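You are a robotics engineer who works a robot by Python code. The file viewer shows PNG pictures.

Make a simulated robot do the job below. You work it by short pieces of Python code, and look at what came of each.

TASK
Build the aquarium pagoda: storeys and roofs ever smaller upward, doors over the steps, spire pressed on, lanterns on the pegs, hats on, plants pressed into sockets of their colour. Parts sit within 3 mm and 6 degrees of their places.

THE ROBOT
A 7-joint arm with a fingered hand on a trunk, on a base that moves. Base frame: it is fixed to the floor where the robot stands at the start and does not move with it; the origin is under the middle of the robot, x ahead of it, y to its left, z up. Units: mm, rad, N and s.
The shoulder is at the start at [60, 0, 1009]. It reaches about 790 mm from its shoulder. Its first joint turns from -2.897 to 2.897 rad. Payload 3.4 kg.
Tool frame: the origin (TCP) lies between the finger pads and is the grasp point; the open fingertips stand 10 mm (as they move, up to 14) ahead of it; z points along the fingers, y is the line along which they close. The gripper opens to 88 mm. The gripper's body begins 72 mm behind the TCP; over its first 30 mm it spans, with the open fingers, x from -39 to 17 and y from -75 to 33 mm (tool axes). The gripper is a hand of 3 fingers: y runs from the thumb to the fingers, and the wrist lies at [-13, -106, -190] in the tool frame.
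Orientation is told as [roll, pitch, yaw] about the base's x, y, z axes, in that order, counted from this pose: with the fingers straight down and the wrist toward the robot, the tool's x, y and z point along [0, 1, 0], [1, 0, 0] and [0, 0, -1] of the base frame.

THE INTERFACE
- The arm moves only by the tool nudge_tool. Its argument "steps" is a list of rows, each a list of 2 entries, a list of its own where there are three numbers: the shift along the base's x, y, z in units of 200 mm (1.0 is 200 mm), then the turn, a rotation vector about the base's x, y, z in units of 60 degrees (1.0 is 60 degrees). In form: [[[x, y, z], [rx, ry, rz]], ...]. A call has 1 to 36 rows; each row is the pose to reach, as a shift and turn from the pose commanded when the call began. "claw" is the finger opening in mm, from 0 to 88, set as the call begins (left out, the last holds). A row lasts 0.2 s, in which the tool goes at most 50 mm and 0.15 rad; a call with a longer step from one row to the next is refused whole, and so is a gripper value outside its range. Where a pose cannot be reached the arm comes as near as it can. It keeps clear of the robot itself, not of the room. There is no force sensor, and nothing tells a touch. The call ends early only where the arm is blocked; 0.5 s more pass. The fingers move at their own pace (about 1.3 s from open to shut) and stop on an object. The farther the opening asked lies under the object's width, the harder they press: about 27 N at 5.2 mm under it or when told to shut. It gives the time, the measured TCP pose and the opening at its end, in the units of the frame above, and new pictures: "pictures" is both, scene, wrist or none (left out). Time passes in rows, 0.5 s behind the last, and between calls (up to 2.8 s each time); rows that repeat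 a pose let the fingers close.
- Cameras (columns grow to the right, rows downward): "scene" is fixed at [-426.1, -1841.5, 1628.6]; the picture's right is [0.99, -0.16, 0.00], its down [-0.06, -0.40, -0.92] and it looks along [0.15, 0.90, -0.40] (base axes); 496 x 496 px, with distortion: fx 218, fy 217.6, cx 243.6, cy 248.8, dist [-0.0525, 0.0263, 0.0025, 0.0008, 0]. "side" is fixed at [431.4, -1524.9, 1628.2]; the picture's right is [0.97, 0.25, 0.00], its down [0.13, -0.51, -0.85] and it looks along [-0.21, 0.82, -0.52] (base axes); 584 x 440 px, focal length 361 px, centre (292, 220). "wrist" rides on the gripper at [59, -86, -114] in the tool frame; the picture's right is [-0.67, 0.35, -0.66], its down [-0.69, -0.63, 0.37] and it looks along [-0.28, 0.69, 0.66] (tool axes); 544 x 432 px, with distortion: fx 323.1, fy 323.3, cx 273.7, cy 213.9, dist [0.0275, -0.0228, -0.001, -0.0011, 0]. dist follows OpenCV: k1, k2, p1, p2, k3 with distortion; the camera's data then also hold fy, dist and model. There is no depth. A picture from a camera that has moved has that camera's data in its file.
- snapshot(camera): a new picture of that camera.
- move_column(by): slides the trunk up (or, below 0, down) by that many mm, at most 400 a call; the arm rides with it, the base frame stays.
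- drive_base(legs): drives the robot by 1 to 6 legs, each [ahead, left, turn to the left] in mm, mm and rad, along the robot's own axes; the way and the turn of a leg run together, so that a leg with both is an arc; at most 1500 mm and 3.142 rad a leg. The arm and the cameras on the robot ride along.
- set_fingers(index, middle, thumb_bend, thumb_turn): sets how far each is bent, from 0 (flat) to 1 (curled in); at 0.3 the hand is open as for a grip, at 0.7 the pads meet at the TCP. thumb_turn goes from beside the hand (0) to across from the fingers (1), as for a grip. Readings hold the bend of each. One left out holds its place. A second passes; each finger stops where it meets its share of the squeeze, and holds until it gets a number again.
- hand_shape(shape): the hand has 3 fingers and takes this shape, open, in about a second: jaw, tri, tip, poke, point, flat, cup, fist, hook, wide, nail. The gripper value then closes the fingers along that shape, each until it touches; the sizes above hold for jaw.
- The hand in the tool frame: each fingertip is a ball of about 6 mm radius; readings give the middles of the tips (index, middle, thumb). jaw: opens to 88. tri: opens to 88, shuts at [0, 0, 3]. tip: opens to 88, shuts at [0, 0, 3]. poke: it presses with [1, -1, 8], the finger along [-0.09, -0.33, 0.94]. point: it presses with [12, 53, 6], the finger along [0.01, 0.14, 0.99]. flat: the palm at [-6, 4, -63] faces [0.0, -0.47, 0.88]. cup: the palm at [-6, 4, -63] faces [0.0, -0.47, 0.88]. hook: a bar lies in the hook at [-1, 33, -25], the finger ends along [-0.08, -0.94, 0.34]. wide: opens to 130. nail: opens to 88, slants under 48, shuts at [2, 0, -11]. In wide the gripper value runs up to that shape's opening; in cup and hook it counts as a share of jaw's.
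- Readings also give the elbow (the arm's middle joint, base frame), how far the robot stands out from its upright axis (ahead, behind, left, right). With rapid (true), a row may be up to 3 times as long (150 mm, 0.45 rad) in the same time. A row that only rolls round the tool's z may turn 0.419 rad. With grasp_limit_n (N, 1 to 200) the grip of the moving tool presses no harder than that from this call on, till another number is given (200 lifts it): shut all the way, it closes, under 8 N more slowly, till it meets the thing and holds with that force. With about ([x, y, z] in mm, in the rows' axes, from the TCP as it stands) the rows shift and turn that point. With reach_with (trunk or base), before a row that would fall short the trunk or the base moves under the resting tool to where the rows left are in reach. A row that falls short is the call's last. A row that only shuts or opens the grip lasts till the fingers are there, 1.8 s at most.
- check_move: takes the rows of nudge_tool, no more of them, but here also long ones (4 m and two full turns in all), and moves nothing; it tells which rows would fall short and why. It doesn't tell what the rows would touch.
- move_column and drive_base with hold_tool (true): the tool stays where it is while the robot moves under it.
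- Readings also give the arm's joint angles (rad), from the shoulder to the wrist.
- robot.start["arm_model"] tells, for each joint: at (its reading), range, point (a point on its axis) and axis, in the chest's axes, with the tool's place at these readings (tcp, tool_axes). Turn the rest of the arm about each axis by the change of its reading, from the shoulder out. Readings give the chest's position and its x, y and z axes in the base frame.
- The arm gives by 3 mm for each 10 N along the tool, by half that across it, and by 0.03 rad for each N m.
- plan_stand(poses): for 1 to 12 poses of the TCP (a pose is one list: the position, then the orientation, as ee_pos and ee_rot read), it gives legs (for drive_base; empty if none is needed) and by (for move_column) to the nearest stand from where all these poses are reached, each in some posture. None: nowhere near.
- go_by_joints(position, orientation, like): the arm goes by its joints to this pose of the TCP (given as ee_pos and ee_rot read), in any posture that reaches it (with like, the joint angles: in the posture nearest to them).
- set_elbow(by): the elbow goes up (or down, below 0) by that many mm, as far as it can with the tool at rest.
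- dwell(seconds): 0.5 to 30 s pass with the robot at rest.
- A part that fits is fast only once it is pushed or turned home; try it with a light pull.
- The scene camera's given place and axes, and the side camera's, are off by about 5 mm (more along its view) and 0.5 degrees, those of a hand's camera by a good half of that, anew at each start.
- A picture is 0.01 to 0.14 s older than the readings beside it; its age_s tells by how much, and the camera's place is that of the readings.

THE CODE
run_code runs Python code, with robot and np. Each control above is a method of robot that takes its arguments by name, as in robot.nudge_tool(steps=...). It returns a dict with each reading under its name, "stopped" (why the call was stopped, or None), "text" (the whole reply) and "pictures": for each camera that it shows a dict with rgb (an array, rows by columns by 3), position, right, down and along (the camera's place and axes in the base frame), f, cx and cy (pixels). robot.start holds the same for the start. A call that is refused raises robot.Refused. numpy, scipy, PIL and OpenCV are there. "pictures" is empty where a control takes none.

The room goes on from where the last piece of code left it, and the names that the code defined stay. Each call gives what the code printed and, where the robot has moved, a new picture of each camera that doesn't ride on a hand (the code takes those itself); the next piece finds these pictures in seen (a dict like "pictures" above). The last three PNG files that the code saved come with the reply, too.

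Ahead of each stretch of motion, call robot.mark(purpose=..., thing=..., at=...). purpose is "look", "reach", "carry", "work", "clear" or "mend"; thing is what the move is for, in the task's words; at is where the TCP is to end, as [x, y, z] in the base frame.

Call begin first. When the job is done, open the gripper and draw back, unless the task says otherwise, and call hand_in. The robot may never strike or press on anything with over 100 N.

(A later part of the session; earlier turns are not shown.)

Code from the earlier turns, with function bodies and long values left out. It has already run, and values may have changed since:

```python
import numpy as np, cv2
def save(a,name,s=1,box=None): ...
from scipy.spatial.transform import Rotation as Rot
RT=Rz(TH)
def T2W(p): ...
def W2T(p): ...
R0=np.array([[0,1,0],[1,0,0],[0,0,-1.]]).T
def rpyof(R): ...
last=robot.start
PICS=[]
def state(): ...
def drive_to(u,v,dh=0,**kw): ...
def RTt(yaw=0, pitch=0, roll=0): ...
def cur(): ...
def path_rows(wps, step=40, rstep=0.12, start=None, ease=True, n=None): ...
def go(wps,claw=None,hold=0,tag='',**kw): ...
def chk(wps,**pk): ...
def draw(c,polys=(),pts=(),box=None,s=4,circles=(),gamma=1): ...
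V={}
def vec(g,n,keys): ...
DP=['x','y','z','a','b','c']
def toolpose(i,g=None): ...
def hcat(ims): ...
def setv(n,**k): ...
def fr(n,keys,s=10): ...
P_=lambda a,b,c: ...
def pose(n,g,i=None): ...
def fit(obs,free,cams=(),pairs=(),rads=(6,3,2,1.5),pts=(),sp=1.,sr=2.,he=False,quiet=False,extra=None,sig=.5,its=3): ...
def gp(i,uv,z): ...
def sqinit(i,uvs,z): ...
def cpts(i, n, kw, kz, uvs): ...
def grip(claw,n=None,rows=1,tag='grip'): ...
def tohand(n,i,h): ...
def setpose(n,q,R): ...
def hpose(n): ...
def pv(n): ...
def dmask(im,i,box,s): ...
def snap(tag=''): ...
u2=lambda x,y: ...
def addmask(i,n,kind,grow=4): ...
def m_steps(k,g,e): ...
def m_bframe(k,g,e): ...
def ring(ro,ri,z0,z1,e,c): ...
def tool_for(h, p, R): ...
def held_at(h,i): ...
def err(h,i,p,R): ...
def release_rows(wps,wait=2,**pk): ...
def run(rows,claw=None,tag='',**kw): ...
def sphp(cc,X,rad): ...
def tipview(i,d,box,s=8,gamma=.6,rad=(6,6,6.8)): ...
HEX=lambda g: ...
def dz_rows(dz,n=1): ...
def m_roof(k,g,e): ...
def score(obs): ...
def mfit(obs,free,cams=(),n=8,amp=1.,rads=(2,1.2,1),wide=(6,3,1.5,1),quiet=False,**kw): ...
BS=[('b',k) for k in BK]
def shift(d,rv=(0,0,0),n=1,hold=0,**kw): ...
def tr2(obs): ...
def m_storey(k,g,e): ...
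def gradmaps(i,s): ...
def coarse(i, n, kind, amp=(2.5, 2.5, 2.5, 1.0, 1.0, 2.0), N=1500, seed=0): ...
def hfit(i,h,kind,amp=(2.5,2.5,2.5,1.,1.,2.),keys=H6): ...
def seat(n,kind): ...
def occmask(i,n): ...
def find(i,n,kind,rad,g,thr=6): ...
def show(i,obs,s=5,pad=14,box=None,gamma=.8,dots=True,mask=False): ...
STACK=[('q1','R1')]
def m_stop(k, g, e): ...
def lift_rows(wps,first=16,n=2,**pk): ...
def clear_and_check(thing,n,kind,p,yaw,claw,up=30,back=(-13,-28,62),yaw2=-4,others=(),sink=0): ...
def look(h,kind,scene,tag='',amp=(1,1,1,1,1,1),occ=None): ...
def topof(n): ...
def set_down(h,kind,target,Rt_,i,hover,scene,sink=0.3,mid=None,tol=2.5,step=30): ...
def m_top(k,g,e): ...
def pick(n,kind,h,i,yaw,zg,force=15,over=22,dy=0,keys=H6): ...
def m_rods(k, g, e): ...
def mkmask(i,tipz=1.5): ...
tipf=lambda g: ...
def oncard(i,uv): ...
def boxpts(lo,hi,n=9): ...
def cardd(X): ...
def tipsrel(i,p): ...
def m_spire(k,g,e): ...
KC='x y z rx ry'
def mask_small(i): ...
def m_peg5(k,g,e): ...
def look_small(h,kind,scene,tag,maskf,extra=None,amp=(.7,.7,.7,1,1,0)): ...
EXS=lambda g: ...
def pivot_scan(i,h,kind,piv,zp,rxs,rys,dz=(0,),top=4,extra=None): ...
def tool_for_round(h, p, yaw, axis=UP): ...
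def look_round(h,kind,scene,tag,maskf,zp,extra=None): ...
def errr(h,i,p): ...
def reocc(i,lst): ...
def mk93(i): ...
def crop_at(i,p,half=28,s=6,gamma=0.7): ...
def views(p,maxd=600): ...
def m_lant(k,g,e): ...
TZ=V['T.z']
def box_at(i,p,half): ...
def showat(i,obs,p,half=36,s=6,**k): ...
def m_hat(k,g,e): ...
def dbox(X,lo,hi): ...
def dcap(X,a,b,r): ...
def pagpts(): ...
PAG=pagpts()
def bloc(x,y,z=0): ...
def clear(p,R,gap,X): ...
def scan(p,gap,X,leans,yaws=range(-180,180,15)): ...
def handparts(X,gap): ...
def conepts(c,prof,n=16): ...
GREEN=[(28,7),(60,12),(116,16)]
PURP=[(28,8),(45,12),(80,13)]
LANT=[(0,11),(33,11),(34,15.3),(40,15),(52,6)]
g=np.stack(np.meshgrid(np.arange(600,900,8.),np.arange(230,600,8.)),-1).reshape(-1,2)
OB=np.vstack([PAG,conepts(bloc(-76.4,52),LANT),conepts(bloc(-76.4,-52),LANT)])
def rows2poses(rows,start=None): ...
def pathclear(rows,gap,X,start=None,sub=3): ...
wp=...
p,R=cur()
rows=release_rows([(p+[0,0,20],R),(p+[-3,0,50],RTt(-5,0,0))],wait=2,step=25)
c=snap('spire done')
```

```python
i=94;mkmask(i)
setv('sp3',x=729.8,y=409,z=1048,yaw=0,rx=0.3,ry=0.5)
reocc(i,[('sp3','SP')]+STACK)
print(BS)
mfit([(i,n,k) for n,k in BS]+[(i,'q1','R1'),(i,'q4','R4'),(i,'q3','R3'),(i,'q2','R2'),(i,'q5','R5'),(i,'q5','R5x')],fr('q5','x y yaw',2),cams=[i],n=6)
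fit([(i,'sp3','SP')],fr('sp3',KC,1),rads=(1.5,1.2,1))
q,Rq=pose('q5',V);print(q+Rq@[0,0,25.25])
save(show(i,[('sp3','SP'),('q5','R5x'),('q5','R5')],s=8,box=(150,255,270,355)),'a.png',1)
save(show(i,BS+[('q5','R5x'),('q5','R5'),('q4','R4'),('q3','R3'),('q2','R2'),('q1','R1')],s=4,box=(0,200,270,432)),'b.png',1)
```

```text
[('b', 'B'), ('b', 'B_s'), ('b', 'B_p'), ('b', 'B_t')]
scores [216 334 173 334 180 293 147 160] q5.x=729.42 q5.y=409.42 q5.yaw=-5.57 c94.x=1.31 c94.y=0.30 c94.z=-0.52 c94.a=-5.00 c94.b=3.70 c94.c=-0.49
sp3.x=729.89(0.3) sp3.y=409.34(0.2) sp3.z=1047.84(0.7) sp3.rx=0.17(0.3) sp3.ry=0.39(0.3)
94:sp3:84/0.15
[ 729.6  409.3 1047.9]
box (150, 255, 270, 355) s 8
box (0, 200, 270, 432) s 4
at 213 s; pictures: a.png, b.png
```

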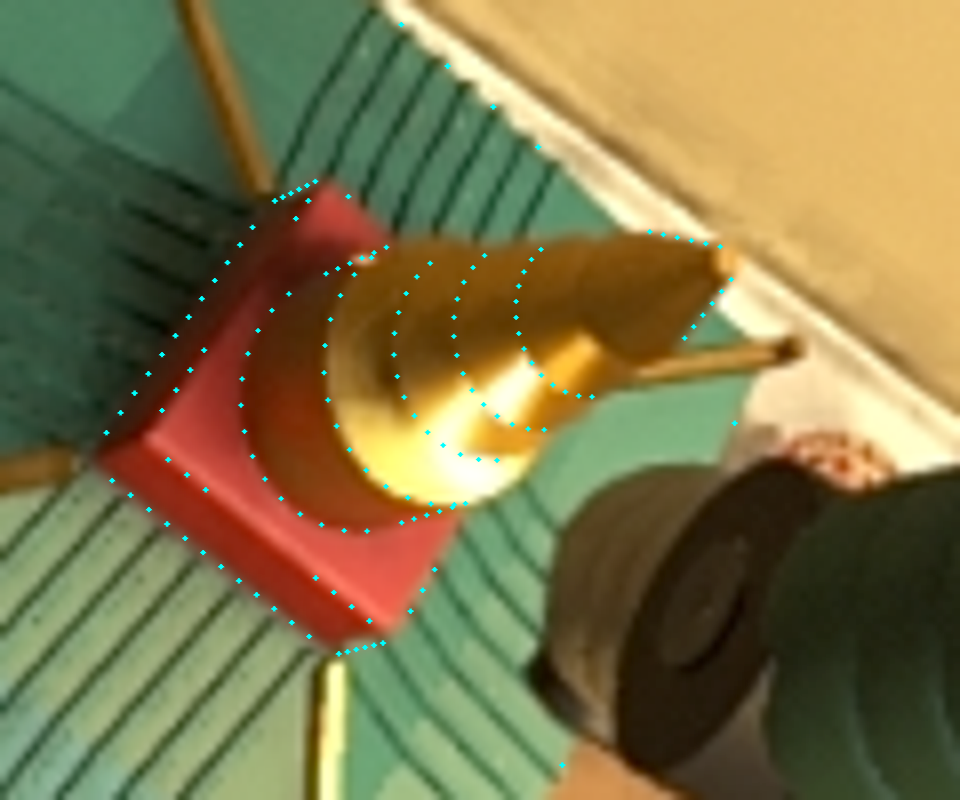

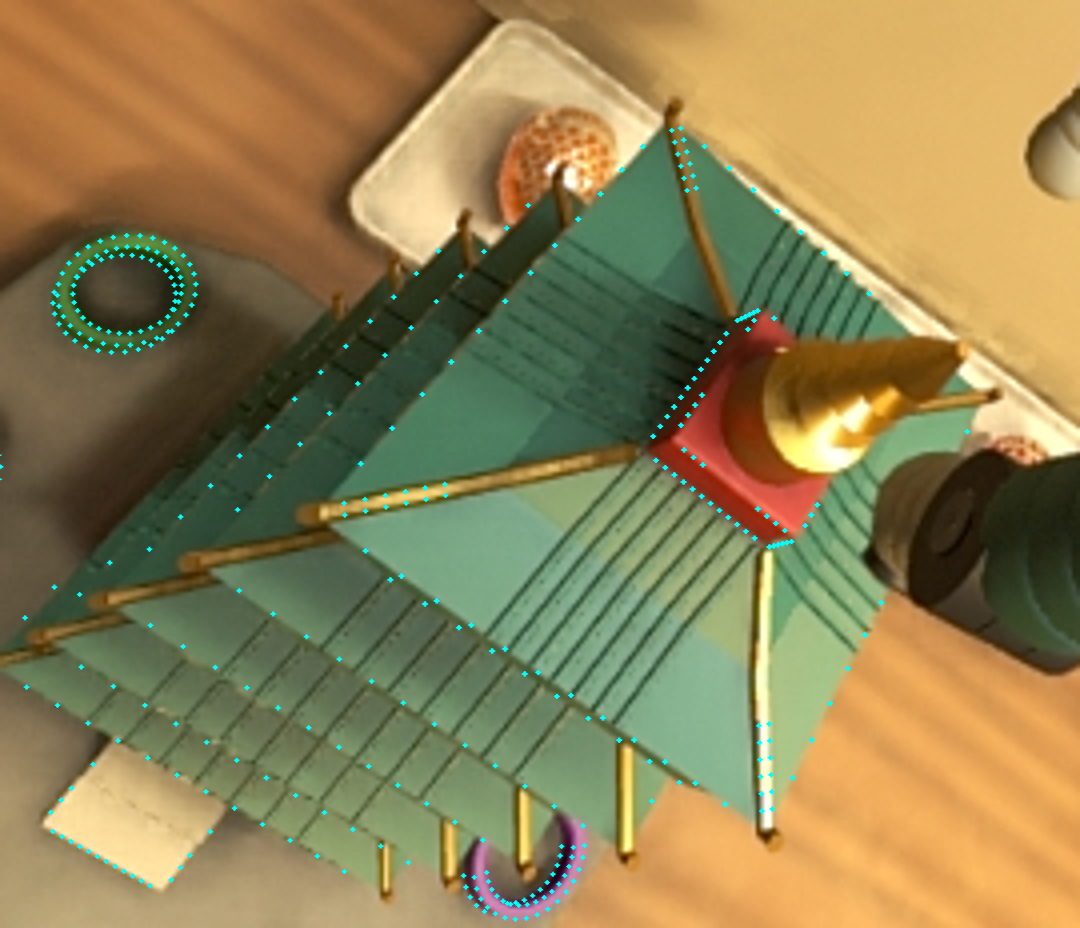

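```python
PAG=pagpts()
for ln in (0,4,8):
    for y in (-70,-65,-60,-55,-50):
        D=[handparts((PAG-bloc(-76.4,-52.05,h))@RTt(y,0,ln),g) for h,g in((29,28),(45,18),(49,22),(60,12))]
        print(ln,y,' | '.join(' '.join('%s%.0f'%(k[0],v.min()) for k,v in d.items() if v.min()<16) for d in D))
wp=[(np.array([665,400,1110.]),RTt(-8,0,3)),(np.array([615,380,1050.]),RTt(-12,0,5)),(np.array([612,372,975.]),RTt(-15,0,5))]
rows=path_rows(wp);pathclear(rows,34,PAG)
go(wp)
robot.mark(purpose='reach',thing='lantern',at=T2W([775,-453.6,810]).tolist())
drive_to(230,-300);state()
c=snap('to lantern');save(draw(c,s=2),'a.png',1)
```

```text
0 -70 i10 b6 c-10 | i8 b11 c-5 | i10 b11 c-7 | i13 b11 c-11
0 -65 i8 b5 c-2 | i7 b10 c3 | i8 b10 c1 | i11 b10 c-2
0 -60 i6 b4 c6 | i6 b9 c11 | i7 b9 c9 | i9 b9 c7
0 -55 i4 b3 c15 | i4 b8 | i6 b8 | i7 b8
0 -50 i2 b2 | i3 b7 | i4 b7 | i5 b7
4 -70 i10 b10 c-2 | i8 c-2 | i10 c-4 | i14 c-5
4 -65 i8 b9 c5 | i7 c6 | i8 c5 | i12 b15 c4
4 -60 i6 b8 c13 | i5 b15 c15 | i7 b15 c14 | i10 b14 c13
4 -55 i5 b7 | i4 b14 | i6 b14 | i8 b13
4 -50 i3 b6 | i3 b13 | i4 b13 | i6 b12
8 -70 i11 b14 c6 | i8 c4 | i10 c3 | i14 c3
8 -65 i9 b14 c13 | i7 c12 | i8 c12 | i12 c12
8 -60 i7 b12 | i5 | i7 | i11
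8 -55 i5 b11 | i4 | i6 | i9
8 -50 i3 b10 | i3 m16 | i4 | i7
clearance 10i 13i 38i 46i 29i 22i 24i
t 214.6 tcpT [611.5 373.5 974.9] rpyT(deg) [  5.3   0.2 -15.2] gap 35.7 baseT [235.8 451.7] -0.1 q [-1.717, 0.688, -2.33, 2.414, 1.073, 0.864, -0.883] elbowT [ 298.7  598.  1221. ] chest z 1006.8
["joints allow a turn about the tool's z of: [3.491, -3.491]"]
t 218.7 tcpT [ 604.  -375.7  974.8] rpyT(deg) [  5.2   0.1 -15.6] gap 35.7 baseT [ 231.2 -293.5] -0.5 q [-1.719, 0.689, -2.33, 2.412, 1.073, 0.864, -0.881] elbowT [ 290.3 -147.2 1223.4] chest z 1006.7
pic 95
at 219 s; pictures: scene, side, a.png
```

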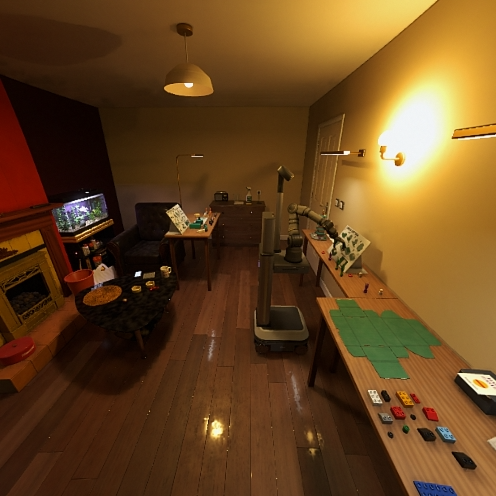

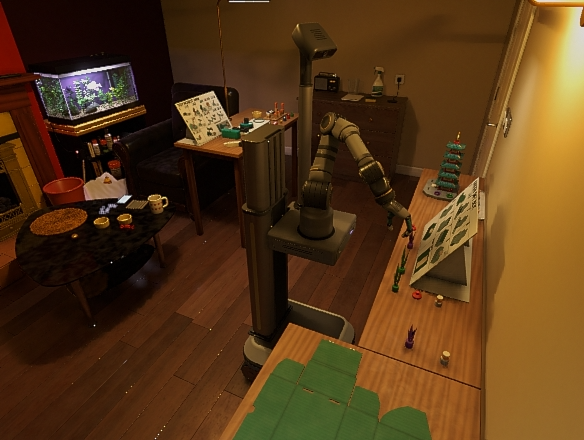

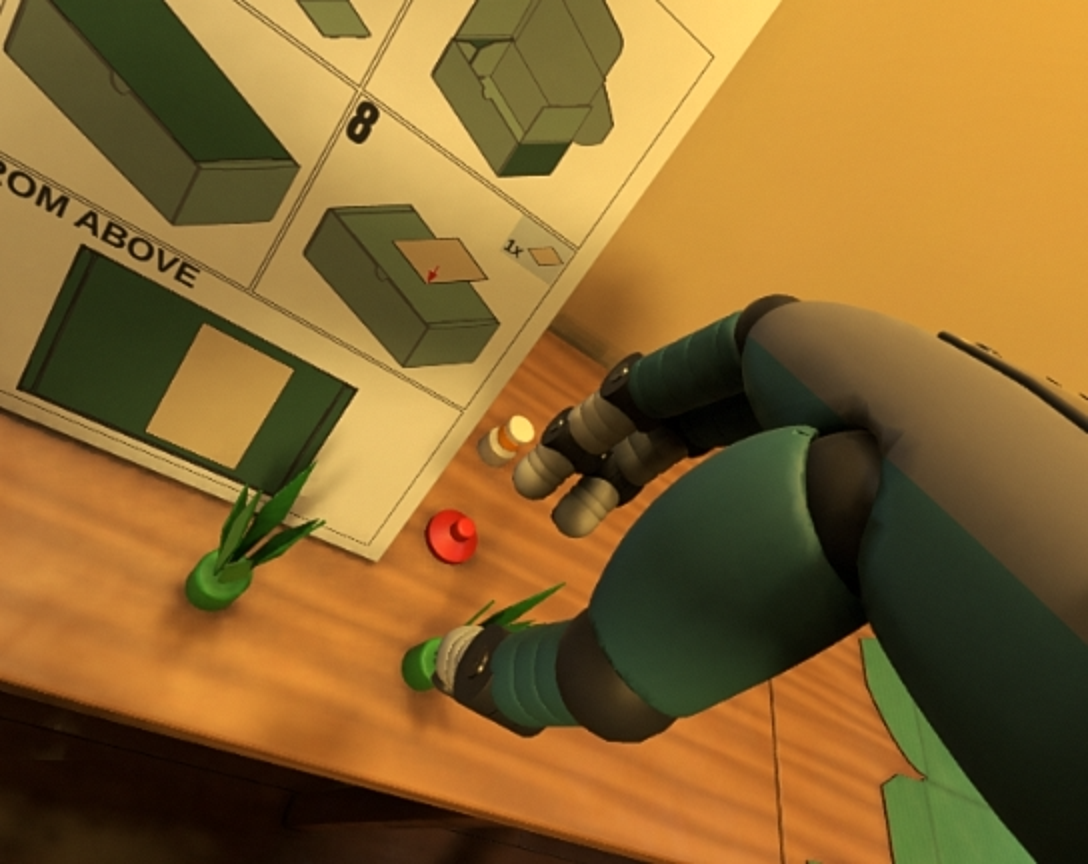

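```python
i=95;mkmask(i)
zz=np.arange(782,1046,6.);vv=np.arange(-404,17,6.)
CARD=np.array([(674+.573*(a-782),b,a) for a in zz for b in vv]+[(u,b,a) for a in zz[::2] for b in(-404,-380) for u in np.arange(674+.573*(a-782),880,10) if b==-380])
HATP=[(0,15.3),(6,15.3),(12,6),(18,6)]
RIGHT={'g1':conepts((638,-337,TZ),[(0,11),(20,11)]+GREEN),'g2':conepts((637,-442,TZ),[(0,11),(20,11)]+GREEN),'pu1':conepts((641,-169,TZ),[(0,11),(20,11)]+PURP),'pu2':conepts((710,-649,TZ),[(0,11),(20,11)]+PURP),'h2':conepts((705,-440,TZ),HATP),'h1':conepts((629.6,-21.4,TZ),HATP)}
def obst(*skip): return np.vstack([CARD]+[v for k,v in RIGHT.items() if k not in skip])
Rl=RTt(-8,0,5)
pl=pose('l1',V)[0]
tgt=pl+[0,0,27]-Rl@[-.7,0,3]
hov=tgt+[0,0,32]
wp=[(np.array([690,-450,945.]),RTt(-10,0,5)),(np.array([760,-456,885.]),Rl),(hov,Rl)]
rows=path_rows(wp);pathclear(rows,34,obst());print(clear(tgt,Rl,34,obst()),tgt)
chk(wp);
```

```text
clearance 68m 59m 48t 38t 38i 39i 36t 35t
(np.float64(31.147443968373068), 'rear') [ 775.  -453.2  811.7]
every row is in reach
fingertips at the last pose, as now bent (base frame): [[707.0, -587.0, 841.0], [703.0, -601.0, 840.0], [659.0, -576.0, 841.0]]
at 219 s; pictures: scene, side
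```

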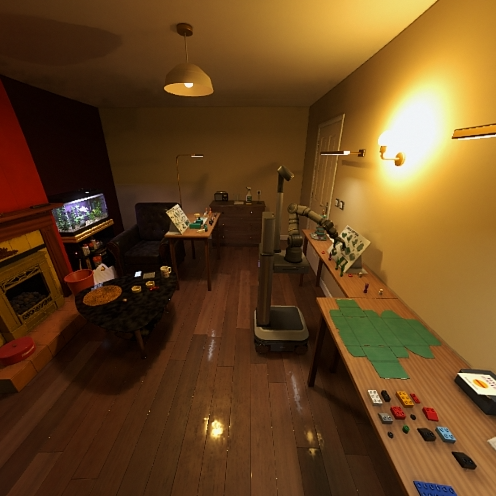

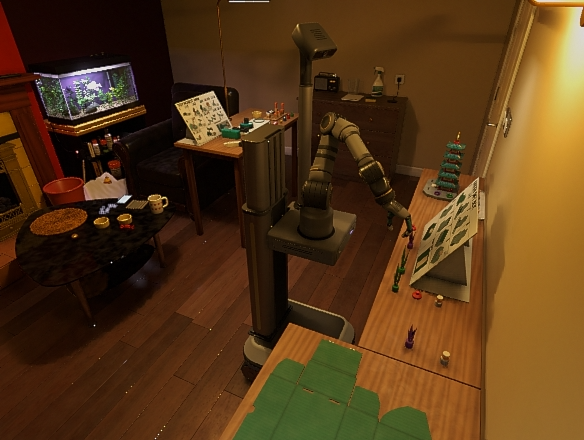

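```python
go(wp)
c=snap('lantern1 hover');i=c['i'];mkmask(i)
fit([(i,'l1','L')],{},cams=[i],rads=(5,3,2,1.2,1))
print(vec(V,'c%d'%i,DP));tipsrel(i,pose('l1',V)[0])
save(hcat([showat(i,[('l1','L')],pose('l1',V)[0]+[0,0,17],70,6)]),'a.png',1)
```

```text
t 220.8 tcpT [ 776.7 -452.9  843.4] rpyT(deg) [ 5.   0.2 -8.1] gap 35.7 baseT [ 231.2 -293.3] -0.5 q [-2.14, -0.663, -2.414, 1.768, -0.49, 0.272, 0.082] elbowT [ 405.4 -437.4 1196.1] chest z 1005.7
["joints allow a turn about the tool's z of: [0.0, -1.745]"]
pic 96

96:l1:90/0.15
[-0.4  0.1  0.6  0.2  0.1 -0.1]
tips rel. to the part (ahead,left,up) [[24.9, 5.2, 58.7], [25.9, -10.3, 57.9], [-23.7, 0.1, 59.4]] tcp [ 1.8 -0.4 62. ]
box (142, 235, 282, 375) s 6
at 221 s; pictures: scene, side, a.png
```

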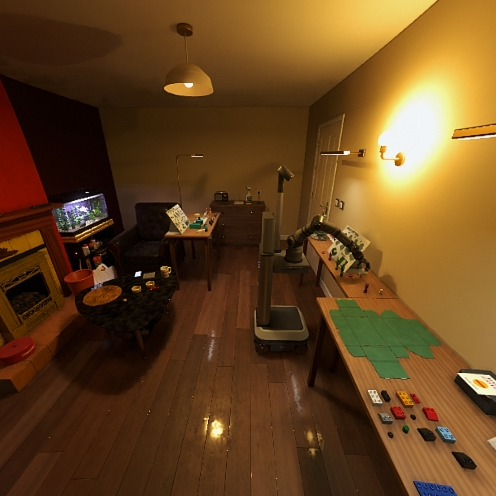

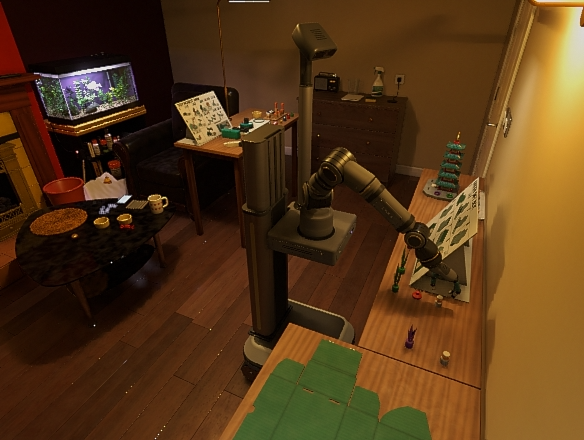

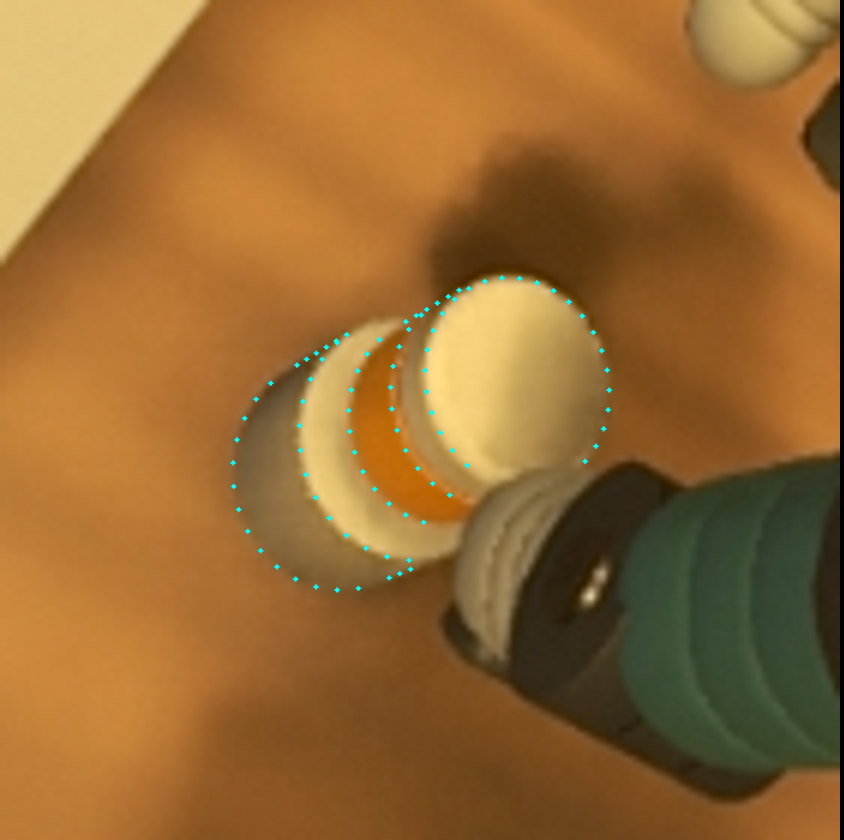

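```python
tgt=pl+[0,0,27]-Rl@[-.8,0,3]
go([(tgt,Rl)],start=toolpose(i),n=3,claw=28)
c=snap('lantern1 at');i=c['i'];mkmask(i)
fit([(i,'l1','L')],{},cams=[i],rads=(3,2,1.2,1))
print(vec(V,'c%d'%i,DP));tipsrel(i,pose('l1',V)[0])
save(hcat([showat(i,[('l1','L')],pose('l1',V)[0]+[0,0,17],70,6)]),'a.png',1)
```

```text
t 222.0 tcpT [ 773.3 -453.1  811.8] rpyT(deg) [ 5.1  0.  -7.6] gap 27.6 baseT [ 231.2 -293.3] -0.5 q [-2.189, -0.712, -2.485, 1.787, -0.529, 0.188, 0.099] elbowT [ 416.8 -442.5 1181.8] chest z 1005.7
["joints allow a turn about the tool's z of: [0.0, -1.745]"]
pic 97

97:l1:81/0.20
[ 0.1 -0.4  0.1 -0.   0.1 -0.1]
tips rel. to the part (ahead,left,up) [[18.7, 5.5, 27.4], [19.2, -8.4, 26.3], [-20.7, 1.1, 27.1]] tcp [-1.3  0.7 30.4]
box (177, 216, 317, 356) s 6
at 222 s; pictures: scene, side, a.png
```

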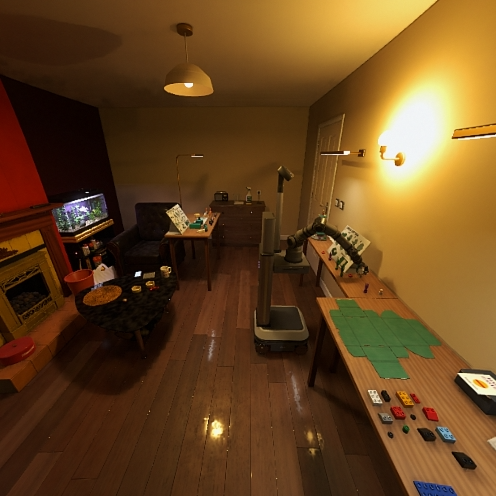

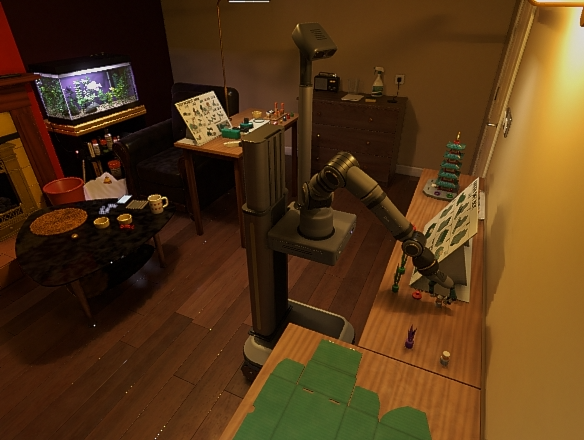

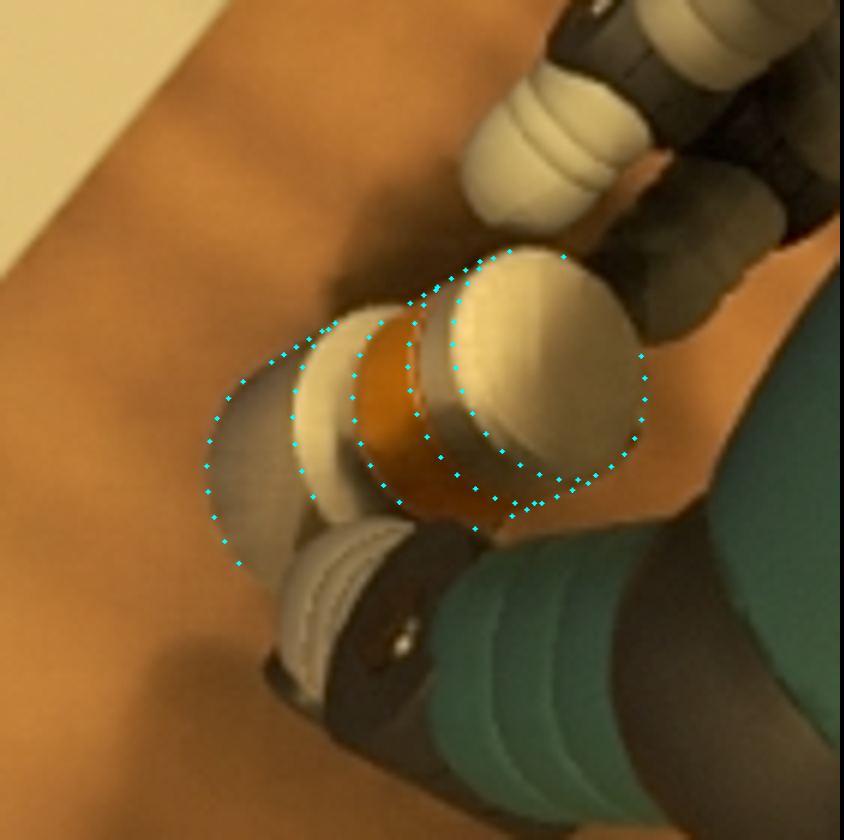

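```python
grip(12,5)
c=snap('lantern1 gripped');i=c['i'];mkmask(i)
tohand('l1',97,'H12')
for k in('rx','ry'): V.setdefault('H12.'+k,0)
print(pv('H12'))
fit([(i,'H12','L')],fr('H12',KC,1.5),rads=(3,2,1.2,1))
print(pv('H12'),held_at('H12',i)[0])
save(show(i,[('H12','L')],s=7,box=(185,215,325,345)),'a.png',1)
```

```text
t 223.6 tcpT [ 773.2 -453.2  811.9] rpyT(deg) [ 5.1  0.1 -7.6] gap 12.3 baseT [ 231.2 -293.3] -0.5 q [-2.189, -0.712, -2.485, 1.787, -0.529, 0.19, 0.099] elbowT [ 416.8 -442.5 1181.8] chest z 1005.7
[[6.4, 10.5, 2.7], [-8.6, 12.6, 3.3], [0.4, -13.3, 2.3]] [0.65, 0.64, 0.64, 1.0]
pic 98
H12.x=1.34 H12.y=-3.42 H12.z=-30.26 H12.rx=-5.08 H12.ry=-0.11 H12.yaw=7.64
H12.x=1.60(0.5) H12.y=-3.05(0.3) H12.z=-29.35(0.7) H12.rx=-4.06(0.4) H12.ry=-3.39(0.6)
98:H12:30/0.29
H12.x=1.60 H12.y=-3.05 H12.z=-29.35 H12.rx=-4.06 H12.ry=-3.39 H12.yaw=7.64 [ 775.  -453.   782.5]
box (185, 215, 325, 345) s 7
at 224 s; pictures: scene, side, a.png
```

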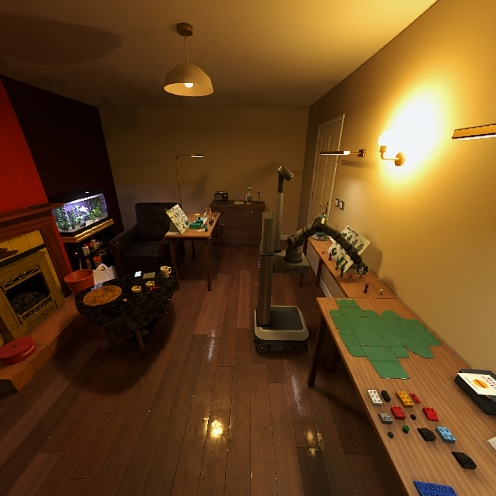

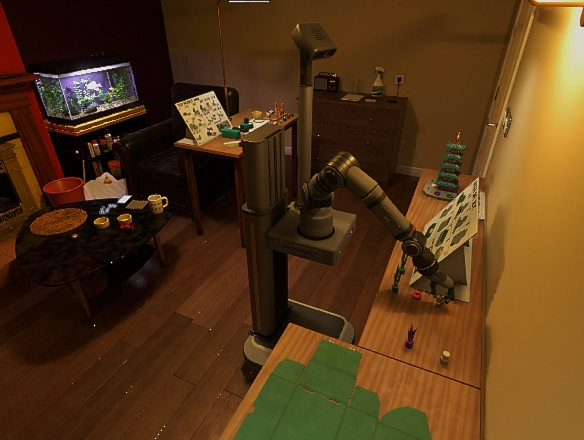

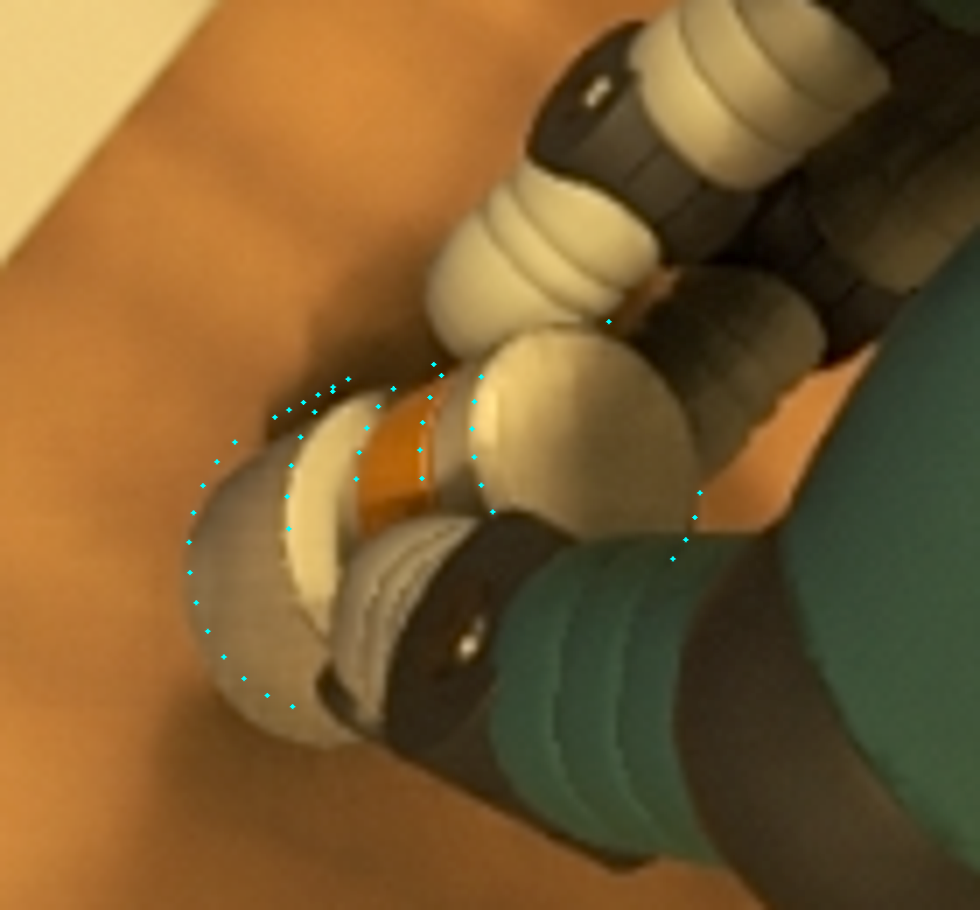

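```python
def polymask(i,polys,box,s):
    m=np.zeros((432,544),'u1')
    for P in polys: cv2.fillPoly(m,[np.round(np.array(P,float)/s+box[:2]).astype('i4')],255)
    PICS[i]['mask']=m
def mask_l(i):
    polymask(i,[[(310,680),(335,580),(380,520),(500,500),(580,525),(770,520),(790,460),(900,300),(2500,-100),(2500,1500),(900,1300),(620,900),(350,745)],
                [(420,300),(450,230),(520,100),(1300,-600),(2500,-100),(900,300),(830,360),(720,470),(680,380),(600,312),(520,322),(465,358)]],(185,215),7)
mask_l(i)
pivot_scan(i,'H12','L',[-.3,-.7,-3],27,np.arange(-10,2,2),np.arange(-6,16,2),dz=(-1,0,1),top=4)
print(pv('H12'),held_at('H12',i)[0])
save(show(i,[('H12','L')],s=7,box=(185,215,325,345)),'a.png',1)
```

```text
19 47 H12.x=-0.48 H12.y=-4.15 H12.z=-29.85 H12.rx=-5.20 H12.ry=0.03 H12.yaw=7.64
19 47 H12.x=-0.49 H12.y=-4.17 H12.z=-29.83 H12.rx=-5.26 H12.ry=-0.01 H12.yaw=7.64
18 18 H12.x=2.70 H12.y=-1.27 H12.z=-29.52 H12.rx=-0.51 H12.ry=-5.73 H12.yaw=7.64
17 28 H12.x=-0.92 H12.y=-5.32 H12.z=-29.98 H12.rx=-7.89 H12.ry=2.07 H12.yaw=7.64
H12.x=-0.49 H12.y=-4.17 H12.z=-29.83 H12.rx=-5.26 H12.ry=-0.01 H12.yaw=7.64 [ 772.8 -453.8  782. ]
box (185, 215, 325, 345) s 7
at 224 s; pictures: a.png
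```

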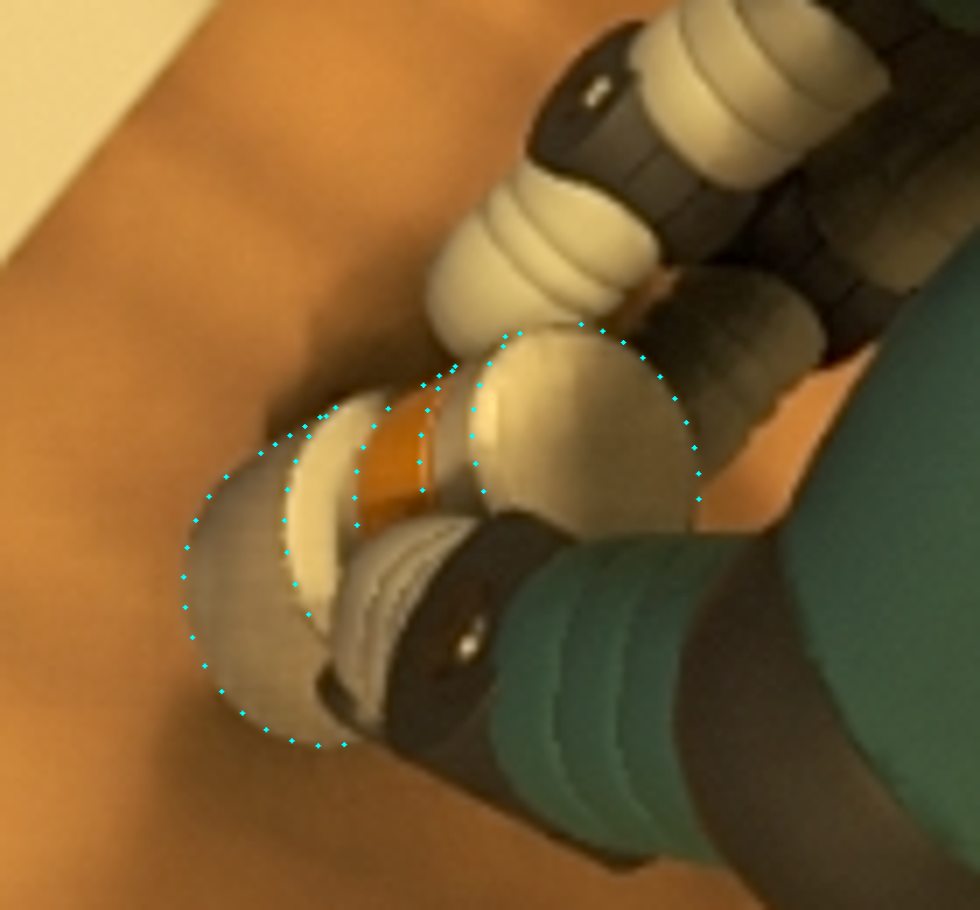

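```python
def basepos():
    x,y,h=last['robot x, y, heading'];return W2T([x,y,0])
def chk_after(wps0,stand,wps1):
    d=np.r_[np.array(stand,float)-basepos()[:2],0]
    return chk(list(wps0)+[(np.array(p)-d,R) for p,R in wps1])
pegR=bloc(-76.4,-52.05);pegL=bloc(-76.4,52.05)
p,R=cur()
w0=[(p+[-3,0,45],R),(np.array([730,-440,925.]),RTt(-20,0,5)),(np.array([650,-380,965.]),RTt(-38,0,5)),(np.array([600,-290,960.]),RTt(-55,0,5))]
pathclear(lift_rows(w0),14,obst())
tp,Rp=tool_for_round('H12',pegR,-62);print(tp,np.degrees(rpyof(Rp)))
w1=[(tp+[-25,-8,60],Rp),(tp+[0,0,26],Rp),(tp,Rp)]
st=(np.array([600,-290+293.3+310,960.]),RTt(-55,0,5))
pathclear(path_rows(w1,start=st,step=15),14,PAG,start=st)
chk_after(w0,(230,310),w1);
```

```text
clearance 32r 34b 35b 33t 32t 29i 34i 55i 57t 56t 55m 57m
[649.1 364.3 829.7] [  5.3   0.  -62. ]
clearance 81i 72i 63i 55i 47c 38i 28i 17i 10i 7i 3i 2i
every row is in reach
fingertips at the last pose, as now bent (base frame): [[608.0, -359.0, 828.0], [594.0, -365.0, 826.0], [595.0, -338.0, 828.0]]
at 224 s; pictures: scene, side
```

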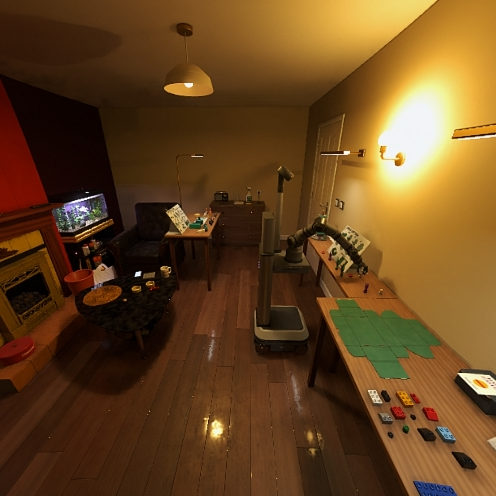

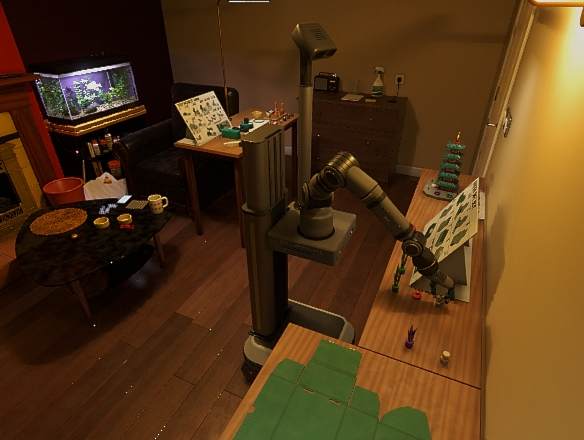

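```python
tp,Rp=tool_for_round('H12',pegR,-67)
robot.mark(purpose='carry',thing='lantern',at=T2W(tp).tolist())
w0[-1]=(w0[-1][0],RTt(-58,0,5))
run(lift_rows(w0))
drive_to(230,310);state()
c=snap('lantern1 arrived');i=c['i'];mask_l(i)
fit([(i,'H12','L')],fr('H12',KC,1.5),rads=(3,2,1.2,1))
print(pv('H12'))
save(draw(c,s=2),'a.png',1)
```

```text
t 227.2 tcpT [ 599.1 -290.2  960.4] rpyT(deg) [  4.9  -0.1 -58.1] gap 12.2 baseT [ 231.2 -293.3] -0.5 q [-0.841, -0.333, -0.436, 2.367, -0.897, 1.087, 1.895] elbowT [ 262.  -349.7 1264.1] chest z 1005.9
t 230.7 tcpT [594.  319.2 959.8] rpyT(deg) [  5.    0.  -57.2] gap 13.4 baseT [223.6 305.1] 0.9 q [-0.84, -0.332, -0.438, 2.365, -0.895, 1.087, 1.894] elbowT [ 256.6  253.9 1264.8] chest z 1006.9
pic 99
H12.x=-0.64(0.3) H12.y=-3.47(0.2) H12.z=-29.90(0.5) H12.rx=-2.53(0.3) H12.ry=1.07(0.4)
99:H12:57/0.20
H12.x=-0.64 H12.y=-3.47 H12.z=-29.90 H12.rx=-2.53 H12.ry=1.07 H12.yaw=7.64
at 231 s; pictures: scene, side, a.png
```

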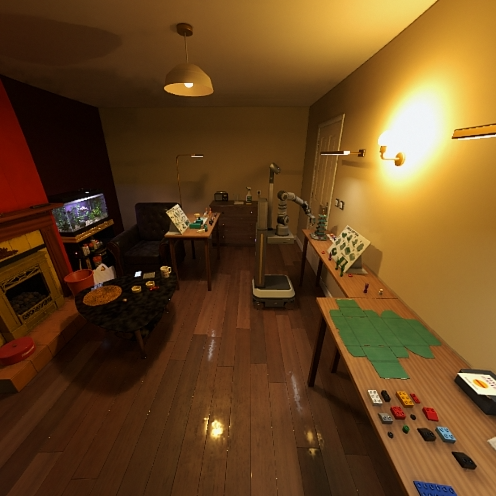

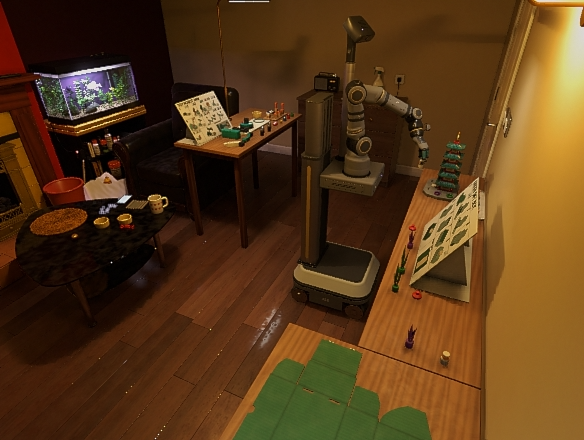

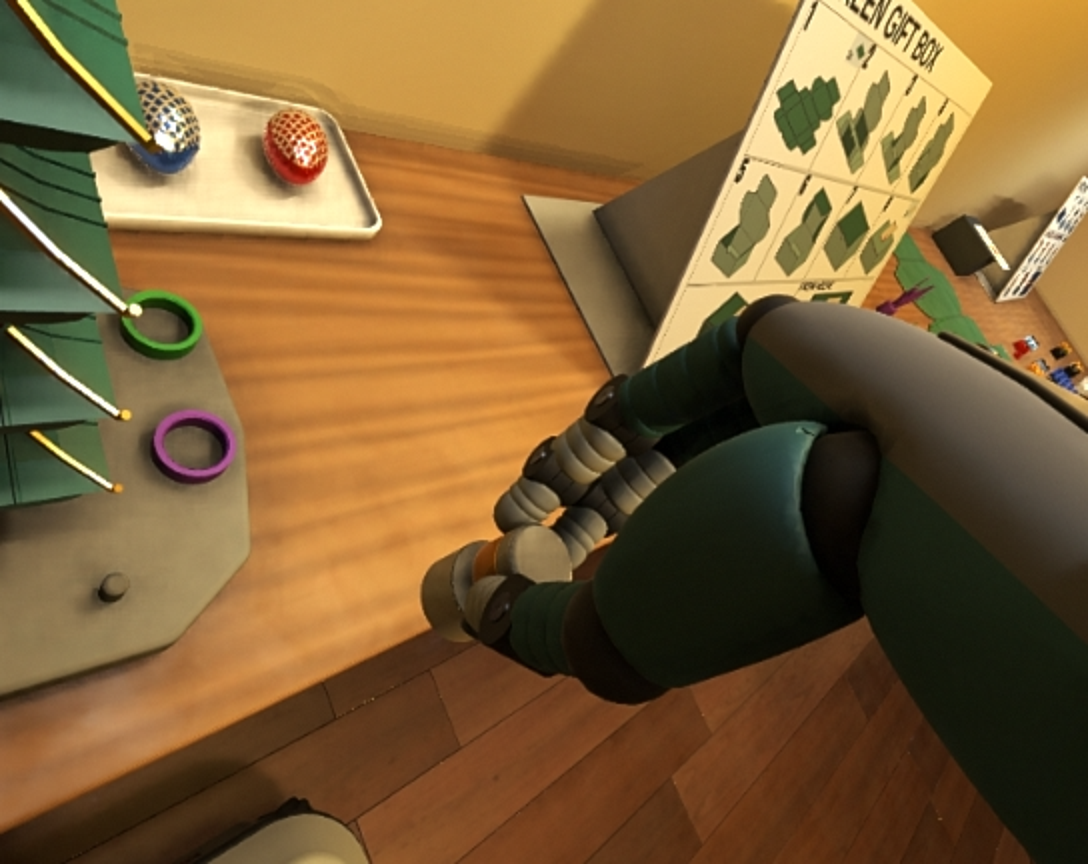

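```python
reocc(i,[('H12','L')]+STACK)
mfit([(i,n,k) for n,k in BS]+[(i,'q1','R1'),(i,'q2','R2'),(i,'q3','R3')],{},cams=[i],n=6)
save(show(i,BS+[('H12','L'),('q1','R1'),('q2','R2'),('q3','R3')],s=4,box=(0,100,300,360)),'b.png',1)
s_=seen['side'];tp_,Rt_=toolpose(i)
def projs(s_,PT):
    X=np.array([T2W(p) for p in PT])-np.array(s_['position']);return np.c_[s_['cx']+s_['f']*(X@s_['right'])/(X@s_['along']),s_['cy']+s_['f']*(X@s_['down'])/(X@s_['along'])]
u=projs(s_,[tp_+Rt_@np.array(a,float) for a in((0,0,0),(59,-86,-114),(-13,-106,-190))]);print(u)
from PIL import Image
im=(255*(s_['rgb'][90:180,385:475]/255.)**.55).astype('u1');im=cv2.resize(im,None,fx=10,fy=10,interpolation=cv2.INTER_CUBIC)
for a in u: cv2.circle(im,(int((a[0]-385+.5)*10),int((a[1]-90+.5)*10)),4,(0,255,255),-1)
Image.fromarray(im).save('a.png')
```

```text
scores [167 169 166 168 169 169  83 169] c99.x=0.06 c99.y=-0.44 c99.z=-0.22 c99.a=-2.79 c99.b=-0.53 c99.c=-1.72
box (0, 100, 300, 360) s 4
[[423.1 160.7]
 [429.4 130.5]
 [414.8 115.7]]
at 231 s; pictures: b.png, a.png
```

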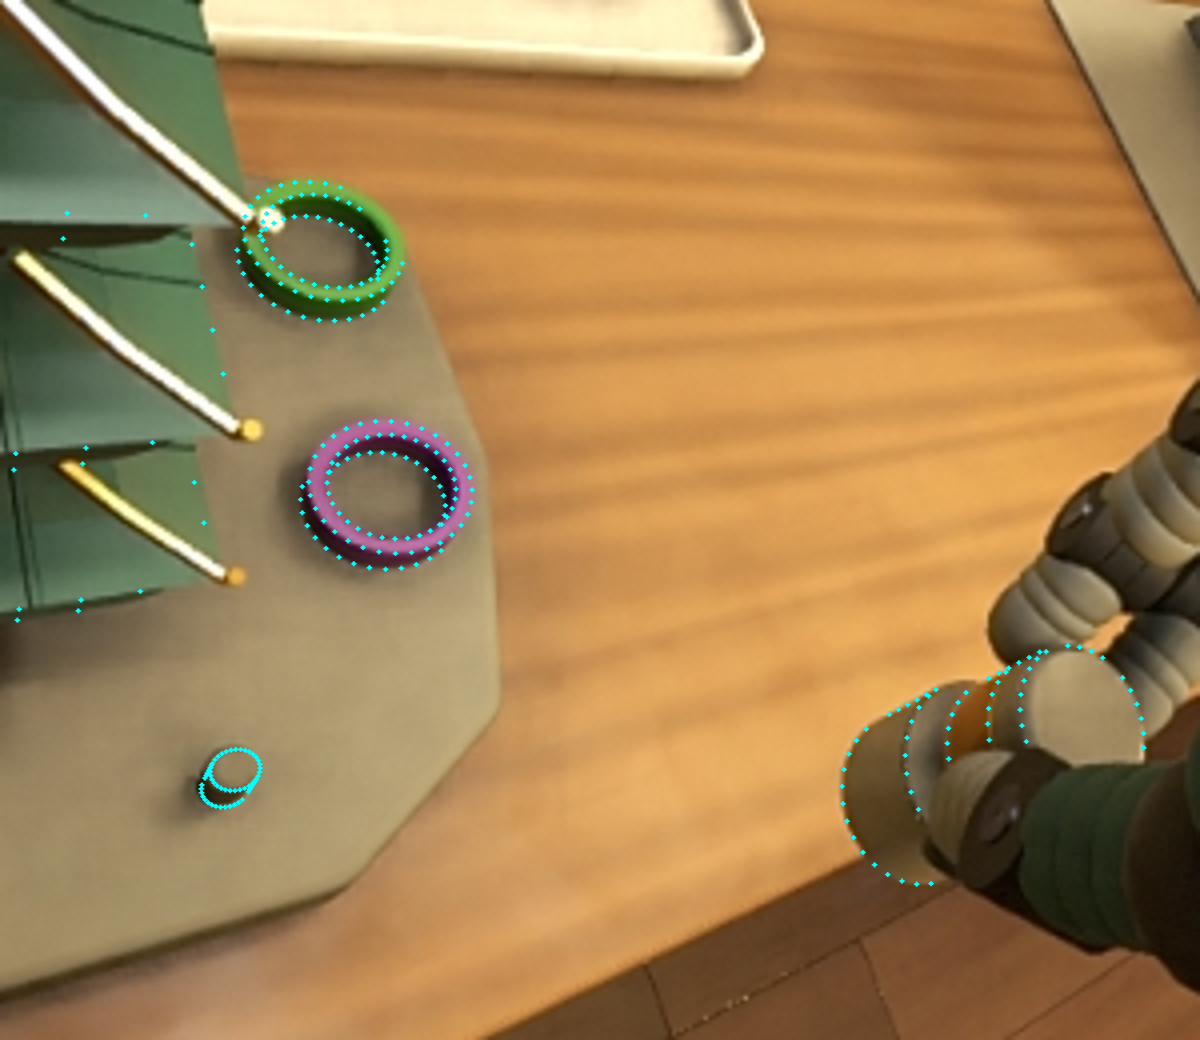

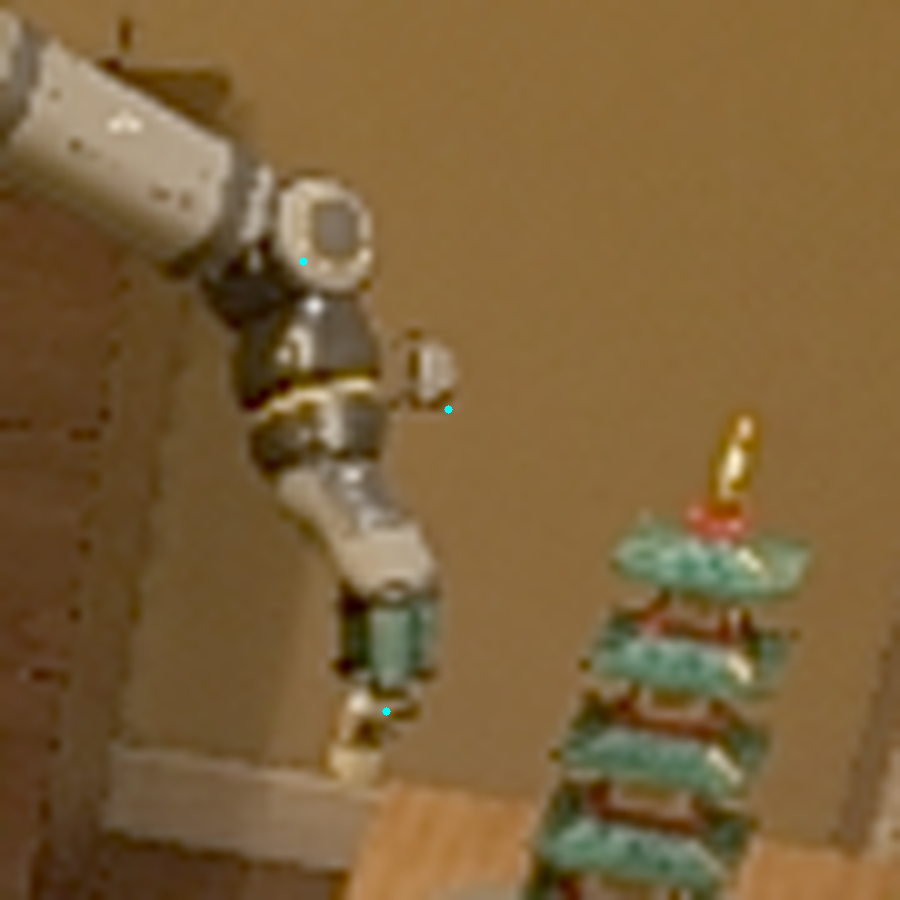

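```python
_hp=handparts
def handparts(X,gap):
    D=_hp(X,gap);D['cam']=dcap(X,(61,-91,-119),(63,-96,-124),23);return D
def tool_at(h,p,R):
    q,Rq=hpose(h);Rh=R@R0.T;return np.array(p)-Rh@q
Rp=RTt(-67,-1,3.5);tp=tool_at('H12',pegR,Rp);print(tp,[(k,round(v.min(),1)) for k,v in handparts((PAG-tp)@Rp,13).items()])
w1=[(tp+[-22,-12,65],Rp),(tp+[-3,-1,24],Rp)]
pathclear(path_rows(w1,start=toolpose(i),step=25),13,PAG,start=toolpose(i))
go(w1,start=toolpose(i),step=30)
SCN=BS+[('q1','R1'),('q2','R2'),('p1','S1')]
def look_l(h,kind,tag,maskf,scn=SCN,rads=(2,1.5,1.2,1),occ=()):
    c=snap(tag);i=c['i'];maskf(i)
    fit([(i,h,kind)],fr(h,KC,1.5),rads=rads)
    reocc(i,[(h,kind)]+list(occ)+STACK)
    mfit([(i,n,k) for n,k in scn],{},cams=[i],n=5)
    return i
i=look_l('H12','L','lantern1 hover',mask_l)
errr('H12',i,pegR)
save(show(i,SCN+[('H12','L')],s=4,box=(0,100,320,400)),'a.png',1)
```

```text
[649.2 364.6 829.7] [('idx', np.float64(3.1)), ('mid', np.float64(19.8)), ('thb', np.float64(21.9)), ('body', np.float64(8.0)), ('rear', np.float64(41.3)), ('cam', np.float64(6.8))]
clearance 78i 62c 43c 31c 24i 12c 9c
t 232.4 tcpT [646.7 363.5 854.1] rpyT(deg) [  3.6  -0.9 -66.7] gap 12.9 baseT [223.6 304.8] 0.9 q [-0.827, 0.284, -0.41, 2.149, -0.761, 0.864, 2.176] elbowT [ 360.   372.5 1246.8] chest z 1006.9
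["joints allow a turn about the tool's z of: [2.443, -1.047]"]
pic 100
H12.x=-1.02(0.3) H12.y=-3.60(0.2) H12.z=-30.16(0.5) H12.rx=-2.70(0.3) H12.ry=1.50(0.5)
100:H12:59/0.21
code25:5: RuntimeWarning: invalid value encountered in cast
  m=np.zeros((432,544),'u1');cv2.fillConvexPoly(m,cv2.convexHull(u.astype('f4')).astype('i4'),255)
scores [3 9 2 9 8 9 4] c100.x=0.03 c100.y=-0.59 c100.z=0.09 c100.a=-0.38 c100.b=0.08 c100.c=0.05
held - target [-2.4 -1.9 24.6] lean [-0.5 -0.8] cam corr [ 0.  -0.6  0.1 -0.4  0.1  0. ]
box (0, 100, 320, 400) s 4
at 232 s; pictures: scene, side, a.png
```

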